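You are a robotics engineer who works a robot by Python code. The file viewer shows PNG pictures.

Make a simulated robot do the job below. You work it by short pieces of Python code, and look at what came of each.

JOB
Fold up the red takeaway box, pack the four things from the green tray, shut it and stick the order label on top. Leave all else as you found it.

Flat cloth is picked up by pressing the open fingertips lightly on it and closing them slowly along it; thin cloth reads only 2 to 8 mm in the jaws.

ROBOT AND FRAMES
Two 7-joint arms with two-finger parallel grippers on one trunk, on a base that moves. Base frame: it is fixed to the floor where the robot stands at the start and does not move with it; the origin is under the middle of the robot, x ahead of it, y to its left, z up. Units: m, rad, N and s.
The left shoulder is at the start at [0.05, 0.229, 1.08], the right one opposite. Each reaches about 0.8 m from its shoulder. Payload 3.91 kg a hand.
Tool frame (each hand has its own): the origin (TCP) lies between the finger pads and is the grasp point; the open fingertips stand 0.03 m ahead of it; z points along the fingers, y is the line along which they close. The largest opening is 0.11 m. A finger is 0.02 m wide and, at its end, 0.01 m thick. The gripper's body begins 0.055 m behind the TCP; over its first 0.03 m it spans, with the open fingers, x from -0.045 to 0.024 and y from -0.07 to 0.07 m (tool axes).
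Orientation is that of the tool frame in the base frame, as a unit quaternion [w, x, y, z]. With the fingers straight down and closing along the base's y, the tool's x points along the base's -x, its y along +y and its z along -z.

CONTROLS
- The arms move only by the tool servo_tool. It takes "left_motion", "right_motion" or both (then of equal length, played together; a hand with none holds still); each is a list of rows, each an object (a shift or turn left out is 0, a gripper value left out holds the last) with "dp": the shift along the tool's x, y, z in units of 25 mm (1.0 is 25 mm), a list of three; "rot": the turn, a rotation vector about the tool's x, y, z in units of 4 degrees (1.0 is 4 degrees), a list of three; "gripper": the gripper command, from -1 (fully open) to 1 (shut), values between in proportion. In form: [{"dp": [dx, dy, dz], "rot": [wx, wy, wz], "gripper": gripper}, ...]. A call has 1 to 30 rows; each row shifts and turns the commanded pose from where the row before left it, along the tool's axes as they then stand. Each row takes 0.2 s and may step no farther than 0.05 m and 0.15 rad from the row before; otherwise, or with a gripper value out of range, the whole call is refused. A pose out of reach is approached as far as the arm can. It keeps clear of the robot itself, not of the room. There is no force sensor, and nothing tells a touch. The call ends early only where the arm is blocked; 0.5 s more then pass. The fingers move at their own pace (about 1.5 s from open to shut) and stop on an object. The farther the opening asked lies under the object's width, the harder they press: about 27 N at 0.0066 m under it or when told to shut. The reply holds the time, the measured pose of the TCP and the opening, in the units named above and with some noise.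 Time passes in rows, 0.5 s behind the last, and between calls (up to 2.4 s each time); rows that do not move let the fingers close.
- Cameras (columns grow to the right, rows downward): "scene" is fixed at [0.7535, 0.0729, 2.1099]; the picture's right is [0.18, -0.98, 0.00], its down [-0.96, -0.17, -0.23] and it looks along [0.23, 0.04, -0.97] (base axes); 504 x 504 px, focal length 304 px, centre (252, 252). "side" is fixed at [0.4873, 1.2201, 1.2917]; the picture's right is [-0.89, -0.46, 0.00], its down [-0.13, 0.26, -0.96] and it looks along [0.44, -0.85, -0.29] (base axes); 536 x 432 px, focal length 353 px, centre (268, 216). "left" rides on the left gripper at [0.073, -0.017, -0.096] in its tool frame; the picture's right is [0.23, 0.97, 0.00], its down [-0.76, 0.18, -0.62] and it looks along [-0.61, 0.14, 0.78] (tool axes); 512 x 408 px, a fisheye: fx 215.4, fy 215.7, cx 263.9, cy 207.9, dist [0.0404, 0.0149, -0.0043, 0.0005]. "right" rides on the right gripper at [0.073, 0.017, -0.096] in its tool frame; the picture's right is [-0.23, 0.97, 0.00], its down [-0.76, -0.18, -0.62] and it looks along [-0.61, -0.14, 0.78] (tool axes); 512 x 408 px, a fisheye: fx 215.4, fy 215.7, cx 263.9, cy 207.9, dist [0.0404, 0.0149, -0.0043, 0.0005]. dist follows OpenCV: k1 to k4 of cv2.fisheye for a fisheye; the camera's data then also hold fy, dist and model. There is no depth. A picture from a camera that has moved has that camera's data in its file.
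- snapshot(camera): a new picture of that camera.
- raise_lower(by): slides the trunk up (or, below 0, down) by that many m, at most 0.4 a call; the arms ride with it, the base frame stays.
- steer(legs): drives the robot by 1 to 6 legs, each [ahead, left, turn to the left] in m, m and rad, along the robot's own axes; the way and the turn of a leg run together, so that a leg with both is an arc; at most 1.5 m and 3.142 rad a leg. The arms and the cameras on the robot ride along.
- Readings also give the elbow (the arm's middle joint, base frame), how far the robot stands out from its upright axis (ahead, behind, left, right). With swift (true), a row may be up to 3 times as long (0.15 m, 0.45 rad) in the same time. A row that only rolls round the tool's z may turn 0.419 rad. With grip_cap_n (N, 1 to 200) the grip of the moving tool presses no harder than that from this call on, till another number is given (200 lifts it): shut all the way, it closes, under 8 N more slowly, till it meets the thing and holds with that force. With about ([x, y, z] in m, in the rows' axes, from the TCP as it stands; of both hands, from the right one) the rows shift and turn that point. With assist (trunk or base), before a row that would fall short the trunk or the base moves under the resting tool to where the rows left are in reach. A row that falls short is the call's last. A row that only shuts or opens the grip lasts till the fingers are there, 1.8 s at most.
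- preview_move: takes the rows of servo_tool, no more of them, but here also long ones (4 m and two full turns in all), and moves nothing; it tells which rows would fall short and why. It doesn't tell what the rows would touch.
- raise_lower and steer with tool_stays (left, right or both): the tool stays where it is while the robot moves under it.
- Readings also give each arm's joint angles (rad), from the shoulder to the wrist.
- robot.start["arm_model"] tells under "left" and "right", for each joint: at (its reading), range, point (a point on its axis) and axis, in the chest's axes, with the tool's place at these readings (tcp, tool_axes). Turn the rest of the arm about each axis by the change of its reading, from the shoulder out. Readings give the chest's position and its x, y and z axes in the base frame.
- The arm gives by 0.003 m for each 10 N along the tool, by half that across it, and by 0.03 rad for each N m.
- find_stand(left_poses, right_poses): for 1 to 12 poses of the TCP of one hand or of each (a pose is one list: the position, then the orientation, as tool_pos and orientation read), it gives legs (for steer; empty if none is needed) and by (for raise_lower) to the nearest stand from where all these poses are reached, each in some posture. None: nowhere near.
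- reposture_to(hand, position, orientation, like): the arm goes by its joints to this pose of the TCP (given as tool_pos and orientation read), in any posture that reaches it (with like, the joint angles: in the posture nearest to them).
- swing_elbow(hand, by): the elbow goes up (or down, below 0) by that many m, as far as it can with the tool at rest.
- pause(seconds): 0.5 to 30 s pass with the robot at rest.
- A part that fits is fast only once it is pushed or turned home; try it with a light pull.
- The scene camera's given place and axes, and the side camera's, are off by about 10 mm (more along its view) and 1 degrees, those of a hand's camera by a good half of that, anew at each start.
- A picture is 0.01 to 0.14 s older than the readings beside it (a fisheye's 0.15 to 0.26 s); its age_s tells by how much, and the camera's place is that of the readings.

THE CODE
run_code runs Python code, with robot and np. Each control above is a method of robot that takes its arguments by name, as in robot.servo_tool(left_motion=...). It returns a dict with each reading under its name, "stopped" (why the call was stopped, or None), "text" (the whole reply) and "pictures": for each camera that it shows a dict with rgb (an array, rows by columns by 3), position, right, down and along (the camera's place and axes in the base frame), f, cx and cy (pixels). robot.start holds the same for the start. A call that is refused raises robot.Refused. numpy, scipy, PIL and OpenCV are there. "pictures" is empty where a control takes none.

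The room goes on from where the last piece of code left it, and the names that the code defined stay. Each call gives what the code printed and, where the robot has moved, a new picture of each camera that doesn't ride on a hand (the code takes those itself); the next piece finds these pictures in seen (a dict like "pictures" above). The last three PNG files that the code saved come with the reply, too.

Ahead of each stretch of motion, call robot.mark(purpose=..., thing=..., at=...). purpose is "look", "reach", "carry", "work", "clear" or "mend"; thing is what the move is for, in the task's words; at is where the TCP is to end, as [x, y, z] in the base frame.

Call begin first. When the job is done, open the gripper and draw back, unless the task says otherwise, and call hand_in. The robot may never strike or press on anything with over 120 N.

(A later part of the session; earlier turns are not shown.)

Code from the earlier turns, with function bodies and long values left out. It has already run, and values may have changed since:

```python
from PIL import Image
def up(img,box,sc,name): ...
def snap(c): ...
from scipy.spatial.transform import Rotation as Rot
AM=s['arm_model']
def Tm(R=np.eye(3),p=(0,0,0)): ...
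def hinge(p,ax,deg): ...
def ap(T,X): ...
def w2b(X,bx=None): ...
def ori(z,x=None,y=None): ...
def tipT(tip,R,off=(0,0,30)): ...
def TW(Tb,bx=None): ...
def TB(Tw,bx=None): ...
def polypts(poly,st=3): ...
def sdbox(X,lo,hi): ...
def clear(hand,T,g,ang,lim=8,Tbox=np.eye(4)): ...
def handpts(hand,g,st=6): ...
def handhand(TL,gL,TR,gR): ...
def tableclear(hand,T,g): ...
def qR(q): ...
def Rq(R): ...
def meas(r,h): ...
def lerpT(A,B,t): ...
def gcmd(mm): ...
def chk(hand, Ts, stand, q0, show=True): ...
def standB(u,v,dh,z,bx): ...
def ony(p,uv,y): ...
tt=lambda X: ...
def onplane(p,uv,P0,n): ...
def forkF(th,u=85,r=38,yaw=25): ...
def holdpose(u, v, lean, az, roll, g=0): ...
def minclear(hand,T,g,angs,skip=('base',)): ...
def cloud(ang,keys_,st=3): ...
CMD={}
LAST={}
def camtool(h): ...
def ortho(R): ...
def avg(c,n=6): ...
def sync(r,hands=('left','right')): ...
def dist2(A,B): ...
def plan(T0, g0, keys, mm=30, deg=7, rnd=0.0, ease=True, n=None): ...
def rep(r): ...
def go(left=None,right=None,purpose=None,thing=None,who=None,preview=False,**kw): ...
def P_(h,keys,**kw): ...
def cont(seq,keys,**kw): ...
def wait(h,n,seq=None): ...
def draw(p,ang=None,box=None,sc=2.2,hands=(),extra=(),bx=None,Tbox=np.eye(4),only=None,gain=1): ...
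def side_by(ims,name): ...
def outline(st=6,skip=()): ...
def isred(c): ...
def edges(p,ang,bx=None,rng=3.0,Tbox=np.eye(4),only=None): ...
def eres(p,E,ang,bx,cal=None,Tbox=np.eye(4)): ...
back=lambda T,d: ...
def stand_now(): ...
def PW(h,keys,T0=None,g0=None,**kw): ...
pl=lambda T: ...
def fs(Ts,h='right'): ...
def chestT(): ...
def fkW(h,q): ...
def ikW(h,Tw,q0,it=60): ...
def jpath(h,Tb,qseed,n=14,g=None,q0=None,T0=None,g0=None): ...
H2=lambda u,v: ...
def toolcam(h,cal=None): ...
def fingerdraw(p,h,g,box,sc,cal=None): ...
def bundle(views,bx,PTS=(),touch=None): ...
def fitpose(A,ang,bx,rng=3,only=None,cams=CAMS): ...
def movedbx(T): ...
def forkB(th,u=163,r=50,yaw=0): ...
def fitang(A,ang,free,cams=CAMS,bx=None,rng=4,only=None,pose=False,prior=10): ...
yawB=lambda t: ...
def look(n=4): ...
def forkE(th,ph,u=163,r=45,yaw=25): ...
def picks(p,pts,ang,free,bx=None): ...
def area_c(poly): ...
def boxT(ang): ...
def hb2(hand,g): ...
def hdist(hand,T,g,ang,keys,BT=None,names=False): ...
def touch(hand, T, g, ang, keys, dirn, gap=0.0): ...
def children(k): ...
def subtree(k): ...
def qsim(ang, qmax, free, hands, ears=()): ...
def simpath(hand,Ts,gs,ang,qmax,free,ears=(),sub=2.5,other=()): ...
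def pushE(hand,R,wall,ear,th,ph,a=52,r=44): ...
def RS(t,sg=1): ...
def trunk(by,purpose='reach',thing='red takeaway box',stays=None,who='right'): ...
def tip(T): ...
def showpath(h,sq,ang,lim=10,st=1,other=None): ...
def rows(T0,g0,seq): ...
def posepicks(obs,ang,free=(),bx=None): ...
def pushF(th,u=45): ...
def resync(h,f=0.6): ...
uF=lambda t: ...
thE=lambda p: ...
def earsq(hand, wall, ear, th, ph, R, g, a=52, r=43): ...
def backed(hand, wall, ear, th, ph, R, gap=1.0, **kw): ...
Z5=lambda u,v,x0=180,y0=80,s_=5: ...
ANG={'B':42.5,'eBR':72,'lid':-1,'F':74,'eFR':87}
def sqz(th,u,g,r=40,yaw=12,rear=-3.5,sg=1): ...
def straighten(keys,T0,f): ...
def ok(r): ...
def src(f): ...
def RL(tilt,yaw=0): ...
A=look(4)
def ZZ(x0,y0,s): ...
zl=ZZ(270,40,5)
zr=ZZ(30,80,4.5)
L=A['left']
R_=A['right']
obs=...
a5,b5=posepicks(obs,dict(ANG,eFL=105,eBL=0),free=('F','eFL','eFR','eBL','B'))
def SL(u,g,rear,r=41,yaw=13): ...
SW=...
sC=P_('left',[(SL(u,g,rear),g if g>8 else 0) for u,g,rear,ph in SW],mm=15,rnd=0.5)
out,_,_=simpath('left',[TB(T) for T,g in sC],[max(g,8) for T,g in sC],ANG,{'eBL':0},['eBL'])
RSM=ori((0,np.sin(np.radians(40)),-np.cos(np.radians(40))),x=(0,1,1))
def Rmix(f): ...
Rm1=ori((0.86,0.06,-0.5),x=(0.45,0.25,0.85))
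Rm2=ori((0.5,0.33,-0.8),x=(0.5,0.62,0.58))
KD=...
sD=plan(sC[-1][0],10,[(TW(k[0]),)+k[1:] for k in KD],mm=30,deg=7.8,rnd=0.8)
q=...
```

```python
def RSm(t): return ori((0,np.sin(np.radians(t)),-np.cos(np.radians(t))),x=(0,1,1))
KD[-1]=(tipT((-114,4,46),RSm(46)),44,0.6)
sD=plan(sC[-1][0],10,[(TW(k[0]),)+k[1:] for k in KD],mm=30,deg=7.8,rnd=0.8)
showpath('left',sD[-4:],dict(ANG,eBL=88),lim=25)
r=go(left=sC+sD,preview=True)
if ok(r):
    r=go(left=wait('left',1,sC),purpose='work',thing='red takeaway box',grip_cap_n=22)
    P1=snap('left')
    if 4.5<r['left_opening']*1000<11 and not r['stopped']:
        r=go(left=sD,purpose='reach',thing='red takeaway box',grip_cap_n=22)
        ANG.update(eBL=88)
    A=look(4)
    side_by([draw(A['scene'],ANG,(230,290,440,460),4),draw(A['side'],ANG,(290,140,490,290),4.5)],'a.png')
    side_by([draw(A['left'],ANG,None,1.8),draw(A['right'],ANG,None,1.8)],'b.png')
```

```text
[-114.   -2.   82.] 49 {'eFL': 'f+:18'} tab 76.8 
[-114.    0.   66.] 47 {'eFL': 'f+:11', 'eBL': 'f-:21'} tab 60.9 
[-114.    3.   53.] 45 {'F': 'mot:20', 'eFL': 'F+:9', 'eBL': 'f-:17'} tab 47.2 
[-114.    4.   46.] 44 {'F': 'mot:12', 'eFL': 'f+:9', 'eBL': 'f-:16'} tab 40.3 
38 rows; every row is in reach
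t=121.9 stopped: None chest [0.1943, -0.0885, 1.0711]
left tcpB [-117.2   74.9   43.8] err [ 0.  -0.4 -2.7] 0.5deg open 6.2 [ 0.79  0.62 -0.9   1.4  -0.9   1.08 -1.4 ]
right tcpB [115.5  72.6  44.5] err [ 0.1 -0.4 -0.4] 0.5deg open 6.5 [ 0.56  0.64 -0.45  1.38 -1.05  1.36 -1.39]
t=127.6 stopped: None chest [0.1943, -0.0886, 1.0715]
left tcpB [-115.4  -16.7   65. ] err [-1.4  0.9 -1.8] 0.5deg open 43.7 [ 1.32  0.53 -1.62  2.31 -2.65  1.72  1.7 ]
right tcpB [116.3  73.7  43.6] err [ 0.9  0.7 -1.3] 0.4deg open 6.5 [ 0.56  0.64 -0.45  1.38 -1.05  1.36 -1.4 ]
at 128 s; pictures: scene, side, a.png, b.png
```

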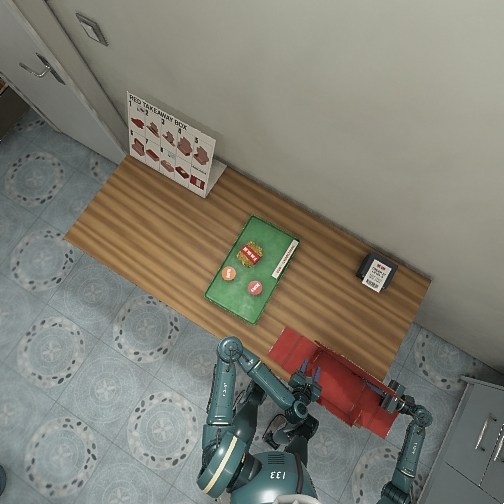

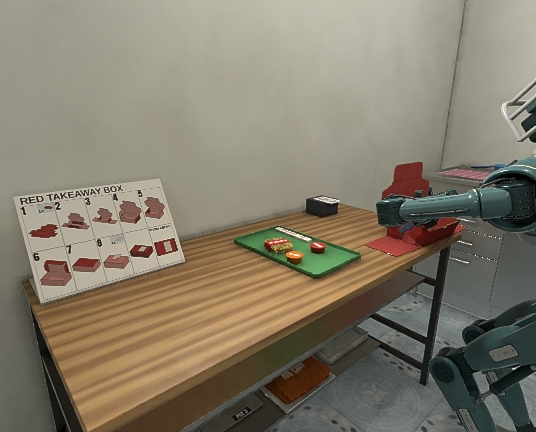

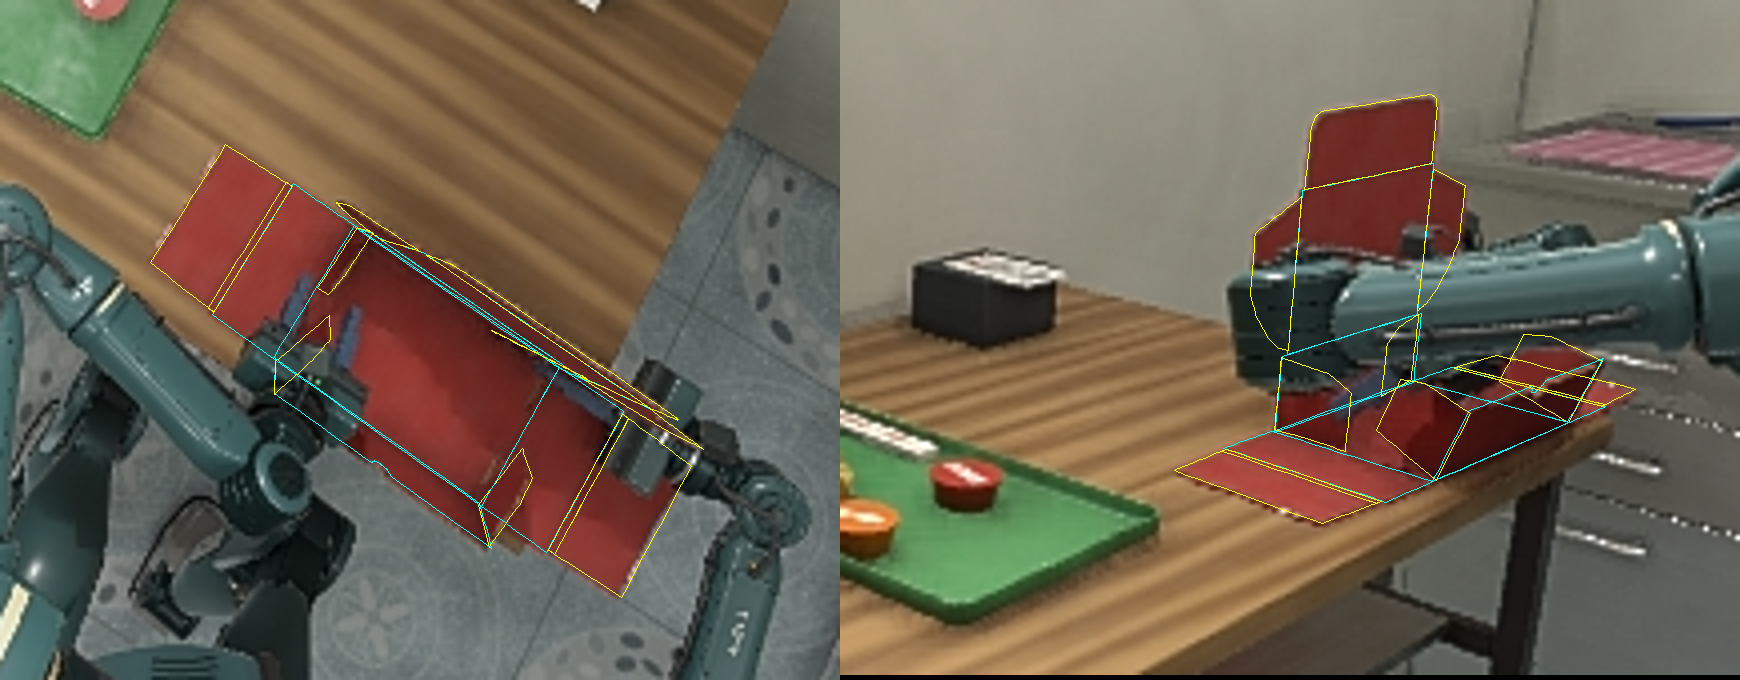

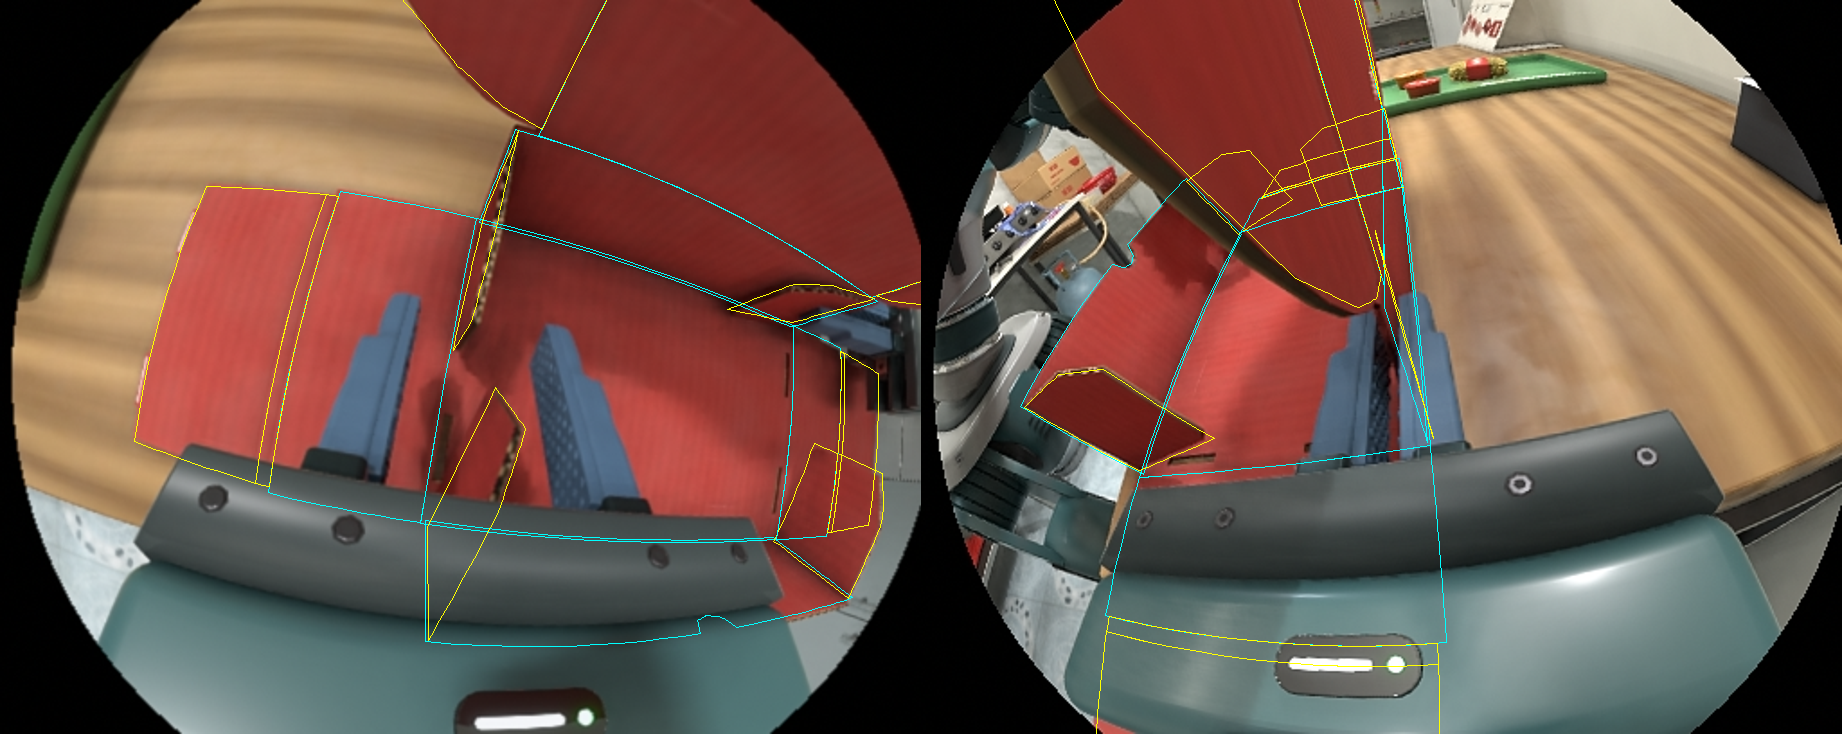

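```python
T0=tipT((-117.3,4,47),RSm(46))
sE=P_('left',[(T0,0)],n=3,ease=False); sE=[(T,g) for (T,_),g in zip(sE,(29,14,0))]; sE=wait('left',3,sE)
TS=[hinge((0,-77.1,-1.3),(-1,0,0),a)@T0 for a in (4.5,9,13.5,17.5)]
for T,a in zip(TS,(4.5,9,13.5,17.5)): print(np.round(tip(T)),clear('left',T,3,dict(ANG,F=72.5+a,eFL=90,eBL=90),15))
sE=cont(sE,[(T,0) for T in TS],deg=5,mm=10)
r=go(left=sE,preview=True)
if ok(r):
    r=go(left=sE,purpose='work',thing='red takeaway box',grip_cap_n=9)
    ANG.update(F=90,eFL=90,eBL=90)
    A=look(4)
    side_by([draw(A['scene'],ANG,(230,290,440,460),4),draw(A['side'],ANG,(340,160,490,280),6)],'a.png')
    side_by([draw(A['left'],ANG,None,1.8),draw(A['right'],ANG,None,1.8)],'b.png')
```

```text
[-117.    8.   40.] {'F': 'mot:13', 'eFL': 'F+:1', 'eBL': 'f+:1'}
[-117.   11.   34.] {'F': 'mot:13', 'eFL': 'F+:1', 'eBL': 'f+:1'}
[-117.   13.   27.] {'F': 'mot:13', 'eFL': 'F+:1', 'eBL': 'f+:1'}
[-117.   15.   20.] {'F': 'mot:13', 'eFL': 'F+:1', 'eBL': 'f+:1'}
12 rows; every row is in reach
t=130.5 stopped: None chest [0.1943, -0.0886, 1.0715]
left tcpB [-118.4    1.3   44.3] err [-1.1  0.8 -2.4] 0.5deg open 7.6 [ 1.31  0.55 -1.5   2.13 -2.29  1.61  1.52]
right tcpB [116.3  73.7  43.6] err [ 0.9  0.7 -1.3] 0.4deg open 6.4 [ 0.56  0.64 -0.45  1.38 -1.05  1.36 -1.4 ]
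at 131 s; pictures: scene, side, a.png, b.png
```

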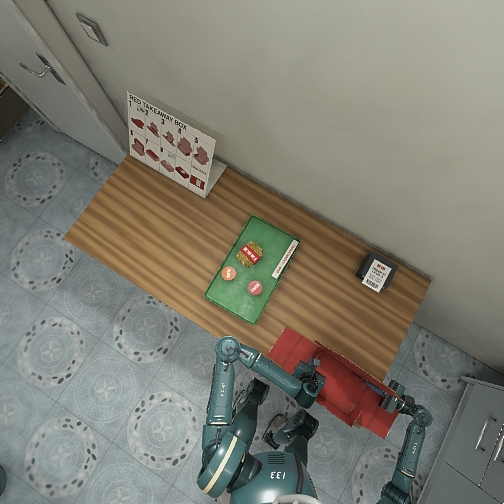

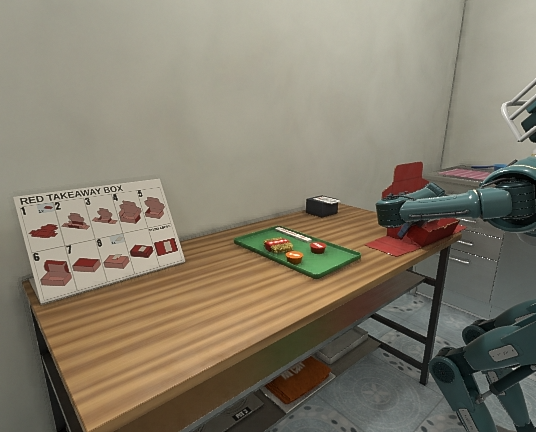

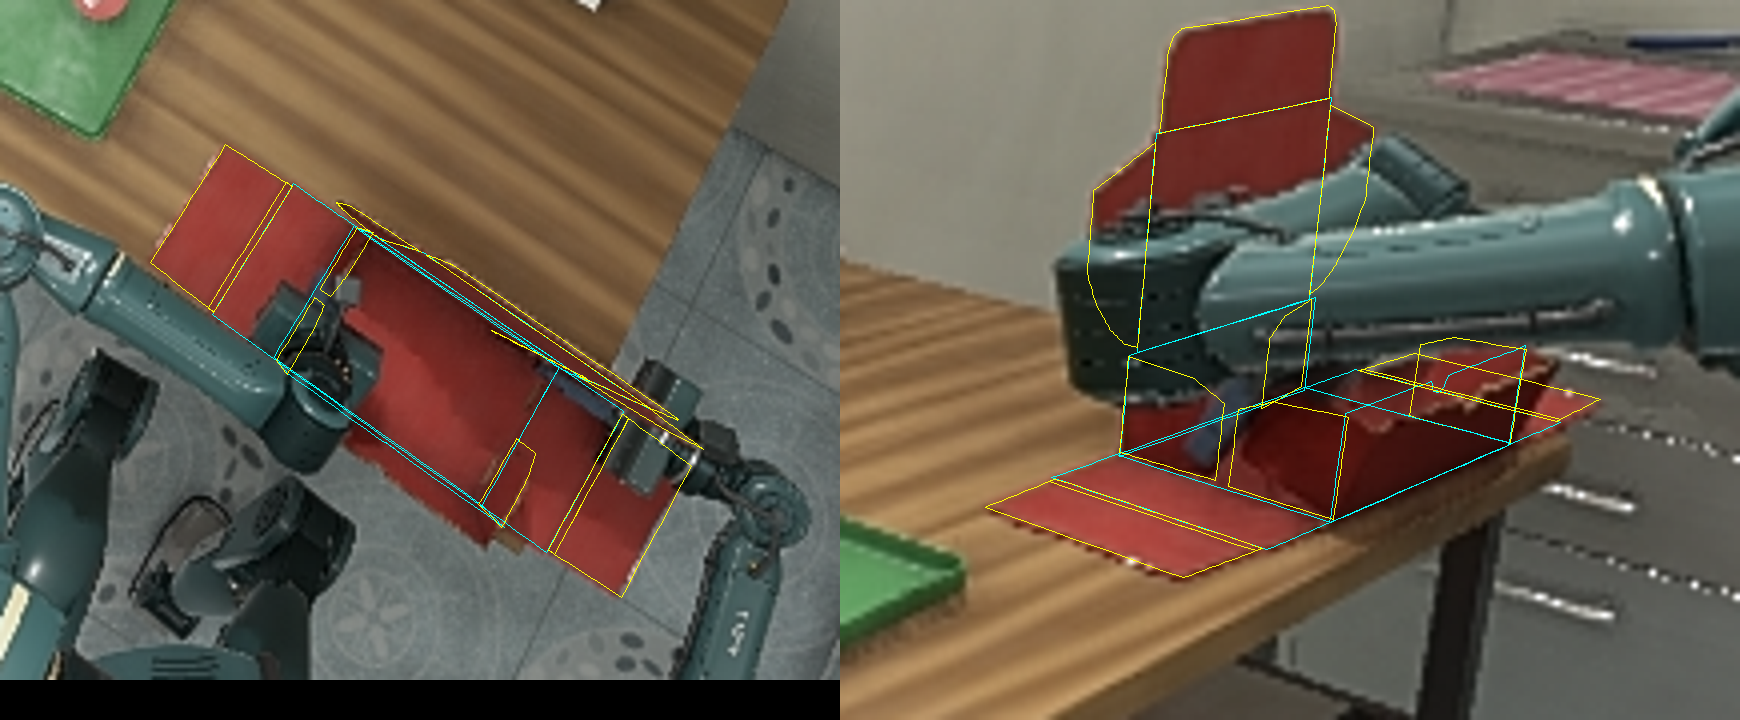

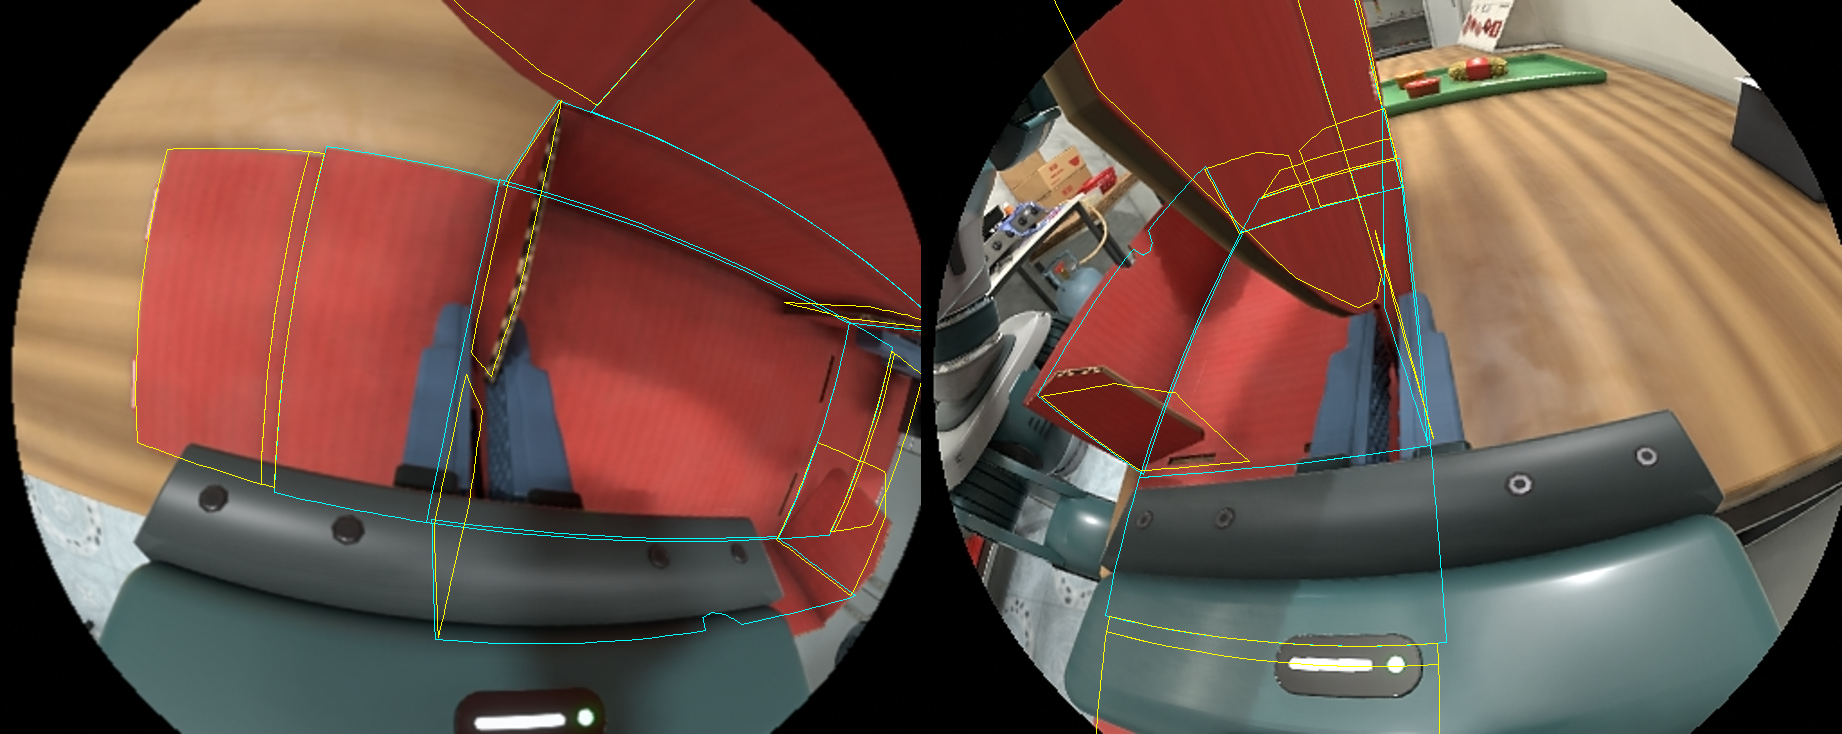

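```python
r=robot.snapshot(camera='left'); print(r['text'][:900])
A=look(4)
up(A['left']['rgb'],(190,130,350,300),6,'a.png')
up(A['side']['rgb'],(380,195,470,255),12,'b.png')
```

```text
taken
at 131 s; pictures: a.png, b.png
```

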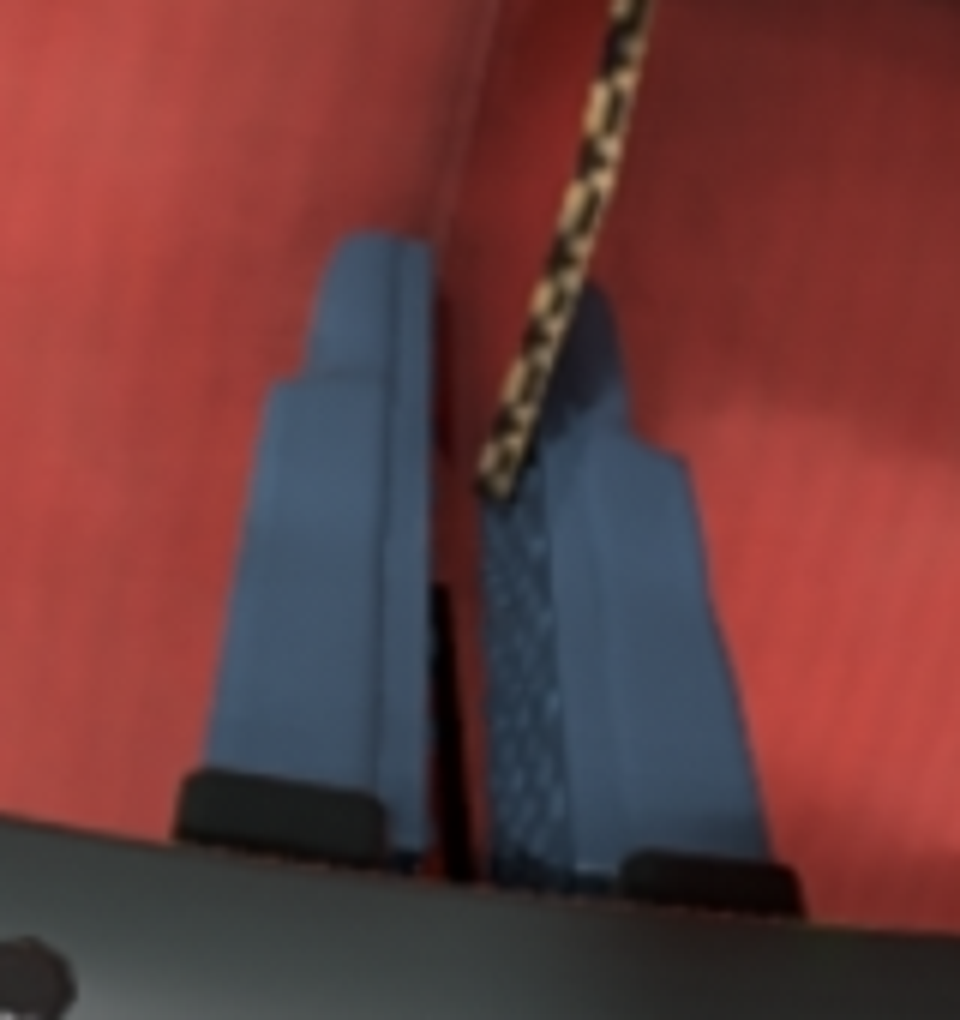

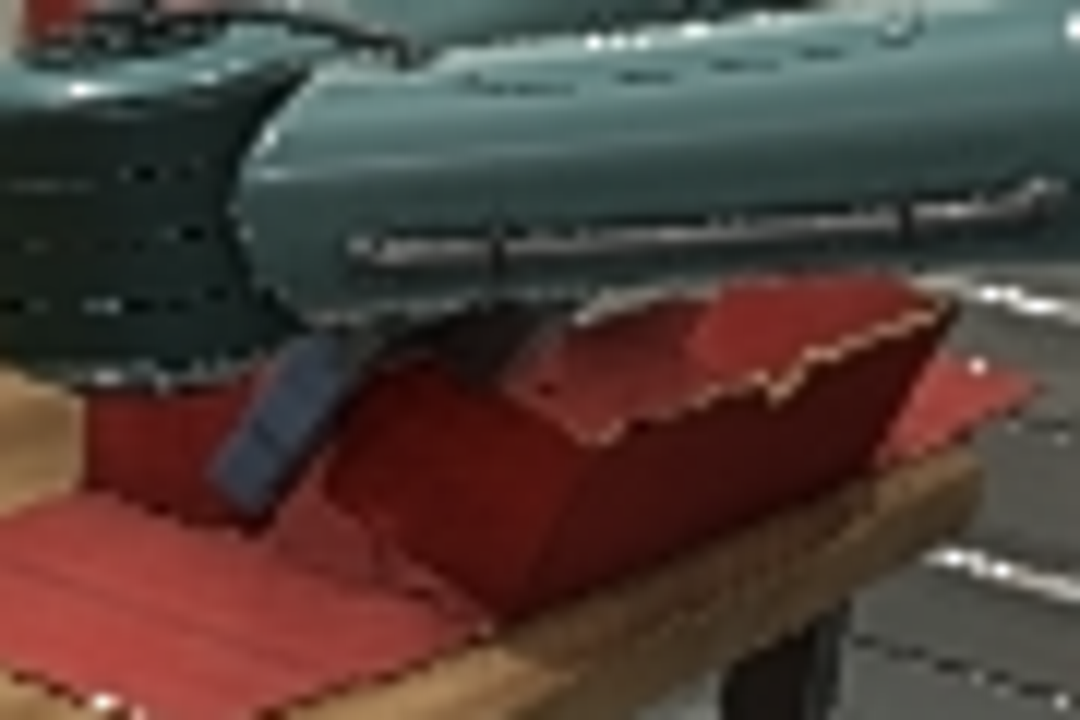

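```python
r=robot.pause(seconds=0.5); rep(r); print(r['text'])
A=look(4)
up(A['left']['rgb'],(190,130,350,300),6,'a.png')
up(A['right']['rgb'],(30,80,290,290),4.5,'b.png')
```

```text
t=131.1 stopped: None chest [0.1943, -0.0887, 1.0715]
left tcpB [-118.5    1.4   44.6] err [-1.2  1.  -2.1] 0.4deg open 2.8 [ 1.31  0.55 -1.5   2.13 -2.29  1.61  1.52]
right tcpB [116.3  73.7  43.6] err [ 0.9  0.7 -1.3] 0.4deg open 6.4 [ 0.56  0.64 -0.45  1.38 -1.05  1.36 -1.4 ]
time_s: 131.1
left_tool_pos: [0.6181, -0.1872, 0.8473]
left_orientation: [0.052, 0.948, -0.2, 0.241]
left_opening: 0.0028
left_joint angles: [1.311, 0.55, -1.503, 2.128, -2.293, 1.609, 1.522]
left_elbow: [0.6311, 0.1344, 1.0024]
right_tool_pos: [0.5877, -0.431, 0.8463]
right_orientation: [-0.35, 0.647, 0.428, 0.525]
right_opening: 0.0064
right_joint angles: [0.557, 0.635, -0.454, 1.382, -1.049, 1.361, -1.395]
right_elbow: [0.2234, -0.5404, 0.8639]
trunk travel left (down, up): [-0.29, 0.213]
robot x, y, heading: [0.196, -0.091, -0.396]
stands out: [0.551, 0.295, 0.432, 0.476]
chest position: [0.1943, -0.0887, 1.0715]
chest axes: [[0.922, -0.3872, 0.0002], [0.3872, 0.922, 0.0], [-0.0002, 0.0001, 1.0]]
at 131 s; pictures: scene, side, a.png, b.png
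```

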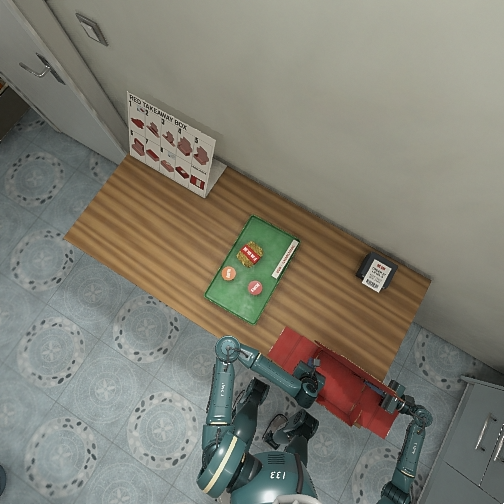

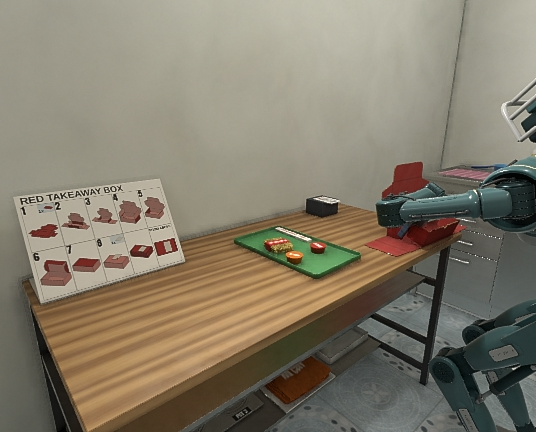

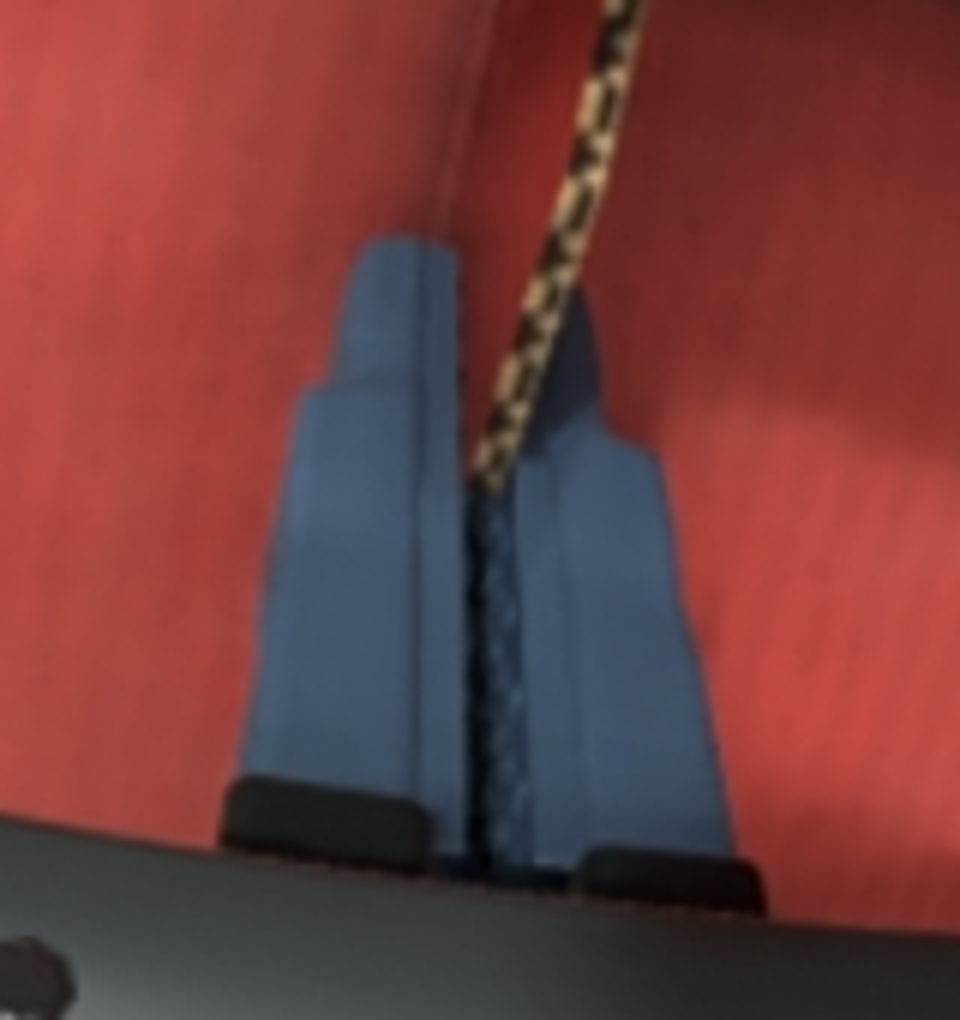

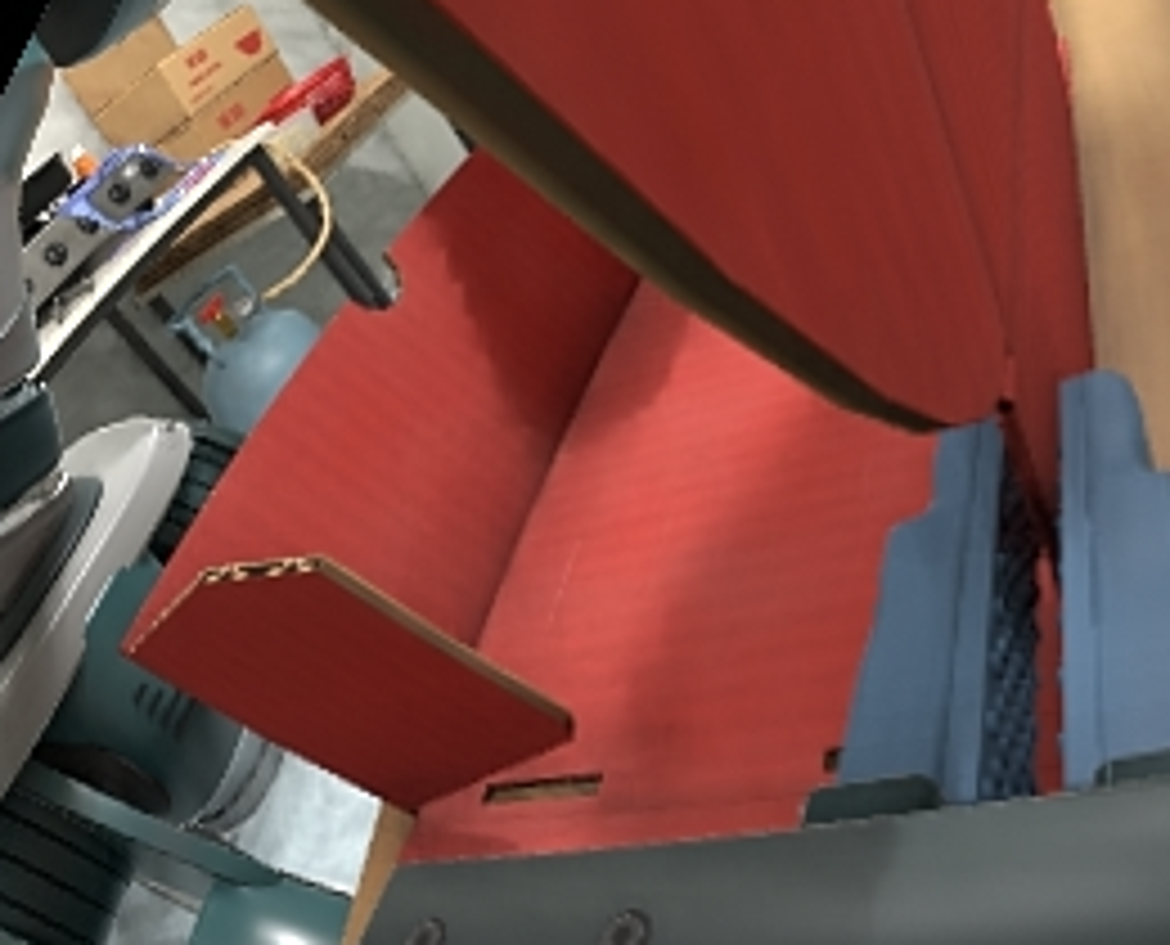

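```python
T0=tipT((-117.3,3.5,47),RSm(47)); Tn=TB(CMD['left'])
fr=[0,0.1,0.32,0.6,0.85,1,1,1,1,1]; gs=[17,31,42,42,42,42,28,14,5.5,5.5]
sF=[(TW(lerpT(Tn,T0,f)),g) for f,g in zip(fr,gs)]
showpath('left',sF,dict(ANG,F=72,eFL=101,eBL=91),lim=14)
r=go(left=sF,purpose='mend',thing='red takeaway box',grip_cap_n=200)
r=go(left=[(CMD['left'],0.)],grip_cap_n=9)
P1=avg('left',2); up(P1['rgb'],(190,130,350,300),5,'c.png')
if r['left_opening']>0.0036: r=robot.pause(seconds=0.5); rep(r)
if r['left_opening']<0.0036:
    TS=[hinge((0,-77.1,-1.3),(-1,0,0),a)@T0 for a in (4.5,9,13.5,18)]
    r=go(left=P_('left',[(T,0) for T in TS],deg=5,mm=10),purpose='work',thing='red takeaway box')
A=look(4)
side_by([draw(A['scene'],ANG,(230,290,440,460),4),draw(A['side'],ANG,(340,160,490,280),6)],'a.png')
side_by([draw(A['left'],ANG,None,1.8),draw(A['right'],ANG,None,1.8)],'b.png')
```

```text
[-117.   15.   20.] 17 {'eFL': 'c+:1', 'eBL': 'f+:7'} tab 17.1 
[-117.   14.   23.] 31 {'eFL': 'F+:1', 'eBL': 'f+:14'} tab 19.4 
[-117.   11.   29.] 42 {'eFL': 'F+:7'} tab 24.5 
[-117.    8.   36.] 42 {'eFL': 'F+:7'} tab 31.2 
[-117.    5.   43.] 42 {'F': 'mot:13', 'eFL': 'F+:7'} tab 37.4 
[-117.    3.   47.] 42 {'F': 'mot:11', 'eFL': 'f+:7'} tab 41.2 
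[-117.    3.   47.] 28 {'F': 'mot:11', 'eFL': 'f+:-0', 'eBL': 'f+:12'} tab 41.2 
[-117.    3.   47.] 14 {'F': 'mot:11', 'eFL': 'F+:-7', 'eBL': 'f+:5'} tab 41.2 
[-117.    3.   47.] 6 {'F': 'mot:11', 'eFL': 'F+:-5', 'eBL': 'f+:1'} tab 41.2 
[-117.    3.   47.] 6 {'F': 'mot:11', 'eFL': 'F+:-5', 'eBL': 'f+:1'} tab 41.2 
t=134.3 stopped: None chest [0.1957, -0.0886, 1.0677]
left tcpB [-117.9  -18.7   65.8] err [-0.6 -0.2 -1.7] 0.4deg open 5.0 [ 1.33  0.55 -1.64  2.33 -2.66  1.72  1.7 ]
right tcpB [116.3  73.6  43.6] err [ 0.8  0.6 -1.3] 0.4deg open 6.4 [ 0.56  0.64 -0.45  1.39 -1.05  1.36 -1.39]
t=135.3 stopped: None chest [0.1957, -0.0886, 1.0677]
left tcpB [-118.3  -19.1   65.8] err [-1.  -0.6 -1.7] 0.3deg open 2.8 [ 1.33  0.55 -1.64  2.34 -2.66  1.72  1.7 ]
right tcpB [116.3  73.5  43.6] err [ 0.9  0.5 -1.3] 0.4deg open 6.4 [ 0.56  0.64 -0.45  1.39 -1.05  1.36 -1.39]
t=137.0 stopped: None chest [0.1955, -0.0886, 1.0677]
left tcpB [-117.9   -0.4   46.5] err [-0.6 -0.3  0.5] 0.2deg open 3.0 [ 1.32  0.56 -1.51  2.14 -2.29  1.6   1.52]
right tcpB [116.6  73.2  43.5] err [ 1.2  0.2 -1.4] 0.4deg open 6.5 [ 0.56  0.64 -0.45  1.39 -1.05  1.36 -1.4 ]
at 137 s; pictures: scene, side, c.png, a.png, b.png
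```

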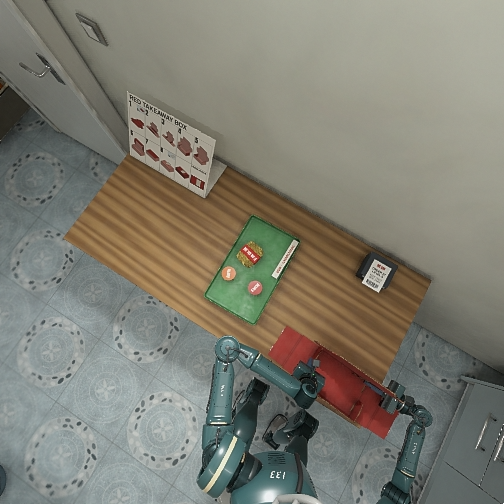

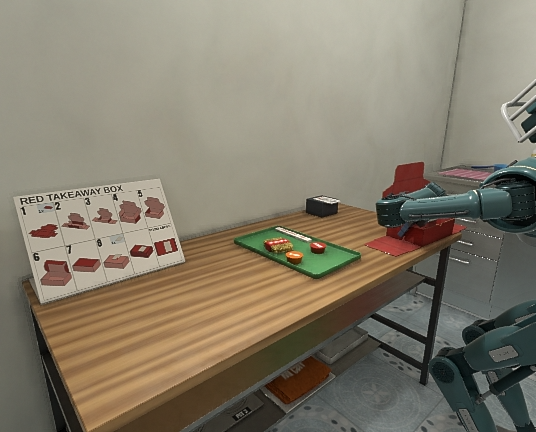

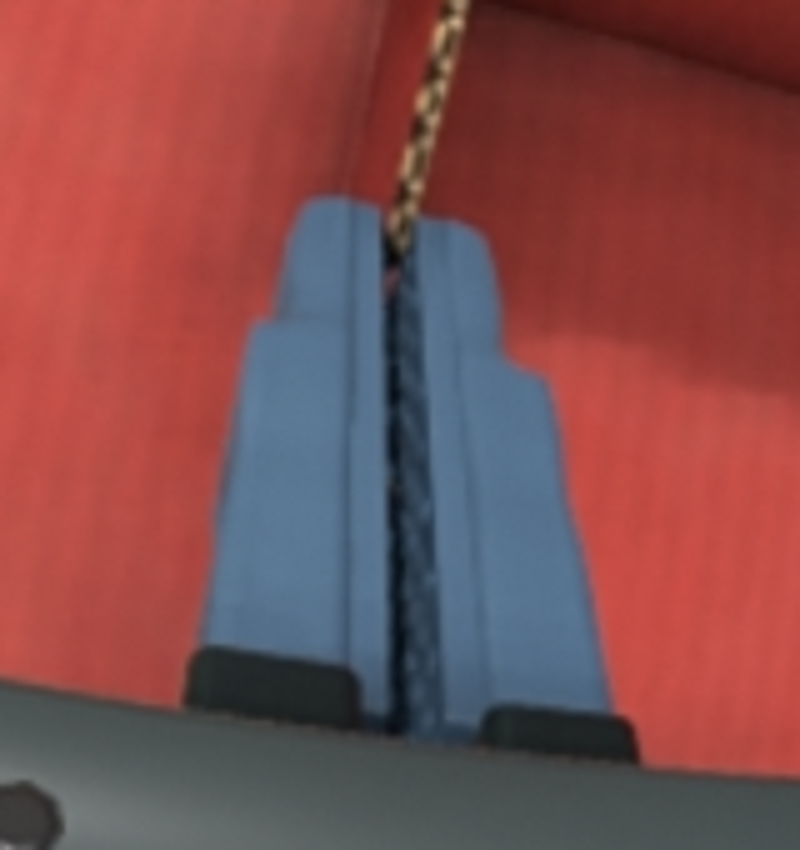

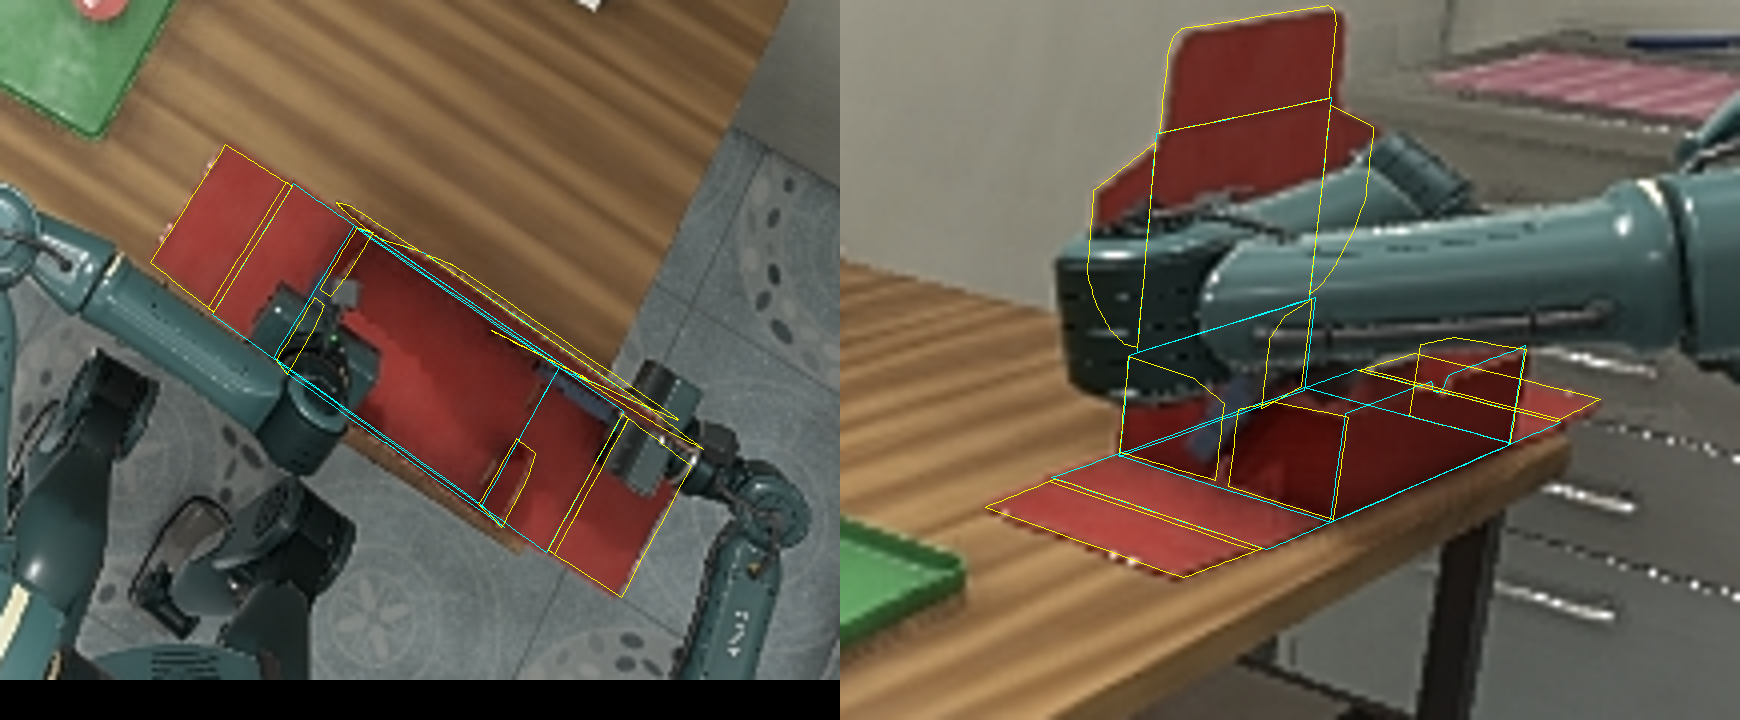

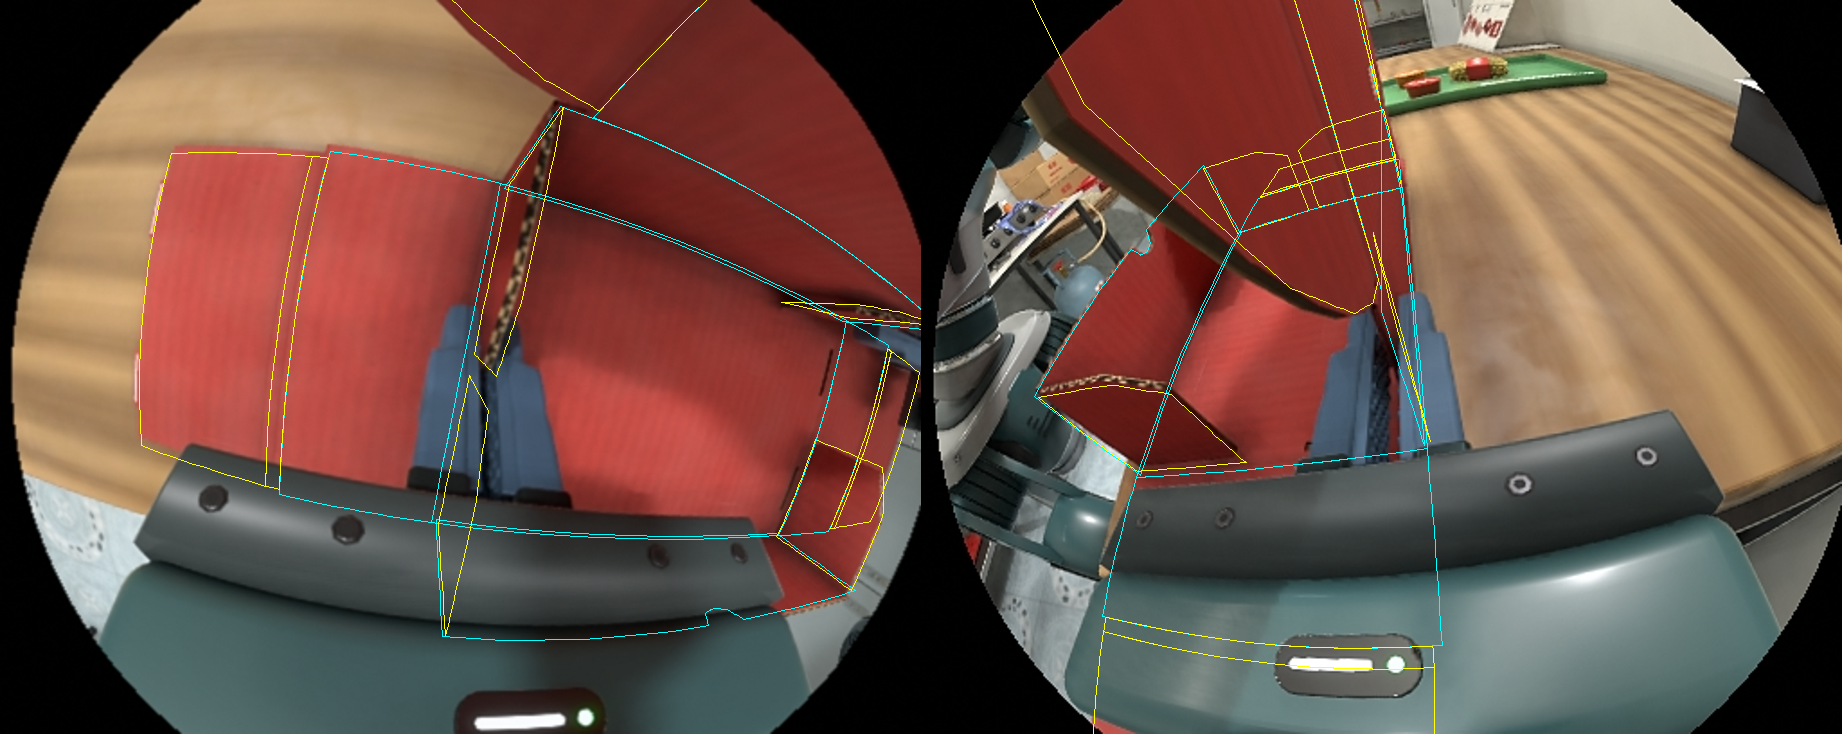

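```python
ANG.update(F=89.5,B=90.5,lid=0)
def RV(t,sx=-1,sg=1,yaw=0):
    t=np.radians(t); R=ori((-sg*np.cos(t),0,-np.sin(t)),x=(0,sx,0)); return Rot.from_euler('z',yaw,degrees=True).as_matrix()@R
for sx in(-1,1):
    Ts=[TW(tipT(p,RV(t,sx))) for p,t in(((265,0,-20),10),((245,0,40),15),((190,0,115),25),((130,0,130),40),((92,0,60),60),((105,0,35),80),((118,0,22),90))]
    print('sx',sx); q=np.array(LAST['r']['right_joint angles']); q[6]+=-1.57*sx
    for T in Ts:
        q,e1,e2,pts=ikW('right',T,q); print(np.round(q,2),round(e1,3),round(e2,2),'elb',np.round(w2b(ap(chestT(),pts[3])[0])),'wr',np.round(w2b(ap(chestT(),pts[5])[0])))
print(np.round(AM['right']['range'],2))
```

```text
sx -1
[ 0.29  0.52  0.31  1.18 -1.35  1.99 -2.98] 0.003 0.16 elb [ 350. -270.   16.] wr [482.  -0.  18.]
[ 0.23  0.76  0.1   1.44 -1.09  1.75 -2.98] 0.0 0.0 elb [ 405. -293.   51.] wr [457.  -0.  97.]
[ 0.37  0.91 -0.06  1.75 -1.08  1.57 -2.66] 0.0 0.0 elb [ 433. -274.   93.] wr [389.  -0. 208.]
[ 0.76  1.03 -0.52  1.92 -1.18  1.41 -2.41] 0.0 0.0 elb [ 449. -233.  155.] wr [299.  -0. 271.]
[ 1.16  0.97 -1.11  1.98 -1.44  1.33 -2.19] 0.0 0.0 elb [ 433. -185.  197.] wr [202.  -0. 251.]
[ 1.51  0.85 -1.54  1.96 -1.54  1.41 -2.01] 0.0 0.0 elb [ 407. -144.  253.] wr [143.  -0. 252.]
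[ 1.63  0.77 -1.71  1.94 -1.57  1.46 -1.95] 0.0 0.0 elb [ 388. -128.  275.] wr [118.  -0. 242.]
sx 1
[ 0.5   1.09 -0.81  1.18 -0.47  1.52 -0.38] 0.0 0.0 elb [ 459. -276.  136.] wr [482.   0.  18.]
[ 0.6   1.25 -0.86  1.44 -0.46  1.37 -0.22] 0.0 0.0 elb [ 480. -288.  180.] wr [458.   0.  97.]
[ 0.83  1.32 -0.88  1.75 -0.64  1.21  0.17] 0.0 0.0 elb [ 487. -284.  212.] wr [389.   0. 208.]
[ 1.12  1.19 -1.01  1.92 -0.99  1.2   0.62] 0.0 0.0 elb [ 471. -240.  218.] wr [299.   0. 271.]
[ 1.31  1.   -1.3   1.98 -1.38  1.24  0.94] 0.0 0.0 elb [ 438. -184.  222.] wr [202.   0. 250.]
[ 1.54  0.85 -1.58  1.96 -1.53  1.39  1.13] 0.0 0.0 elb [ 407. -144.  258.] wr [143.   0. 252.]
[ 1.63  0.77 -1.72  1.94 -1.57  1.46  1.2 ] 0.0 0.0 elb [ 388. -128.  276.] wr [118.   0. 242.]
[[-1.15  2.97]
 [-0.4   2.57]
 [-2.57  2.57]
 [ 0.03  2.51]
 [-2.86  2.86]
 [-2.01  2.01]
 [-3.    3.  ]]
at 137 s; pictures: none, as the robot has not moved
```

```python
side_by([draw(A['right'],ANG,(0,0,300,300),3,gain=1.4,only=['dR','lid','B','F','eFR','base']),Image.fromarray(np.clip(A['right']['rgb']*1.4,0,255).astype(np.uint8)).crop((0,0,300,300)).resize((900,900),Image.BICUBIC)],'a.png')
side_by([draw(A['left'],ANG,(60,0,512,300),3.4,gain=1.3)],'b.png')
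side_by([draw(A['scene'],ANG,(295,325,415,410),7,gain=1.3,only=['dR','dL','lid','tuck','B']),Image.fromarray(np.clip(A['scene']['rgb']*1.3,0,255).astype(np.uint8)).crop((295,325,415,410)).resize((840,595),Image.BICUBIC)],'c.png')
```

```text
at 137 s; pictures: a.png, b.png, c.png
```

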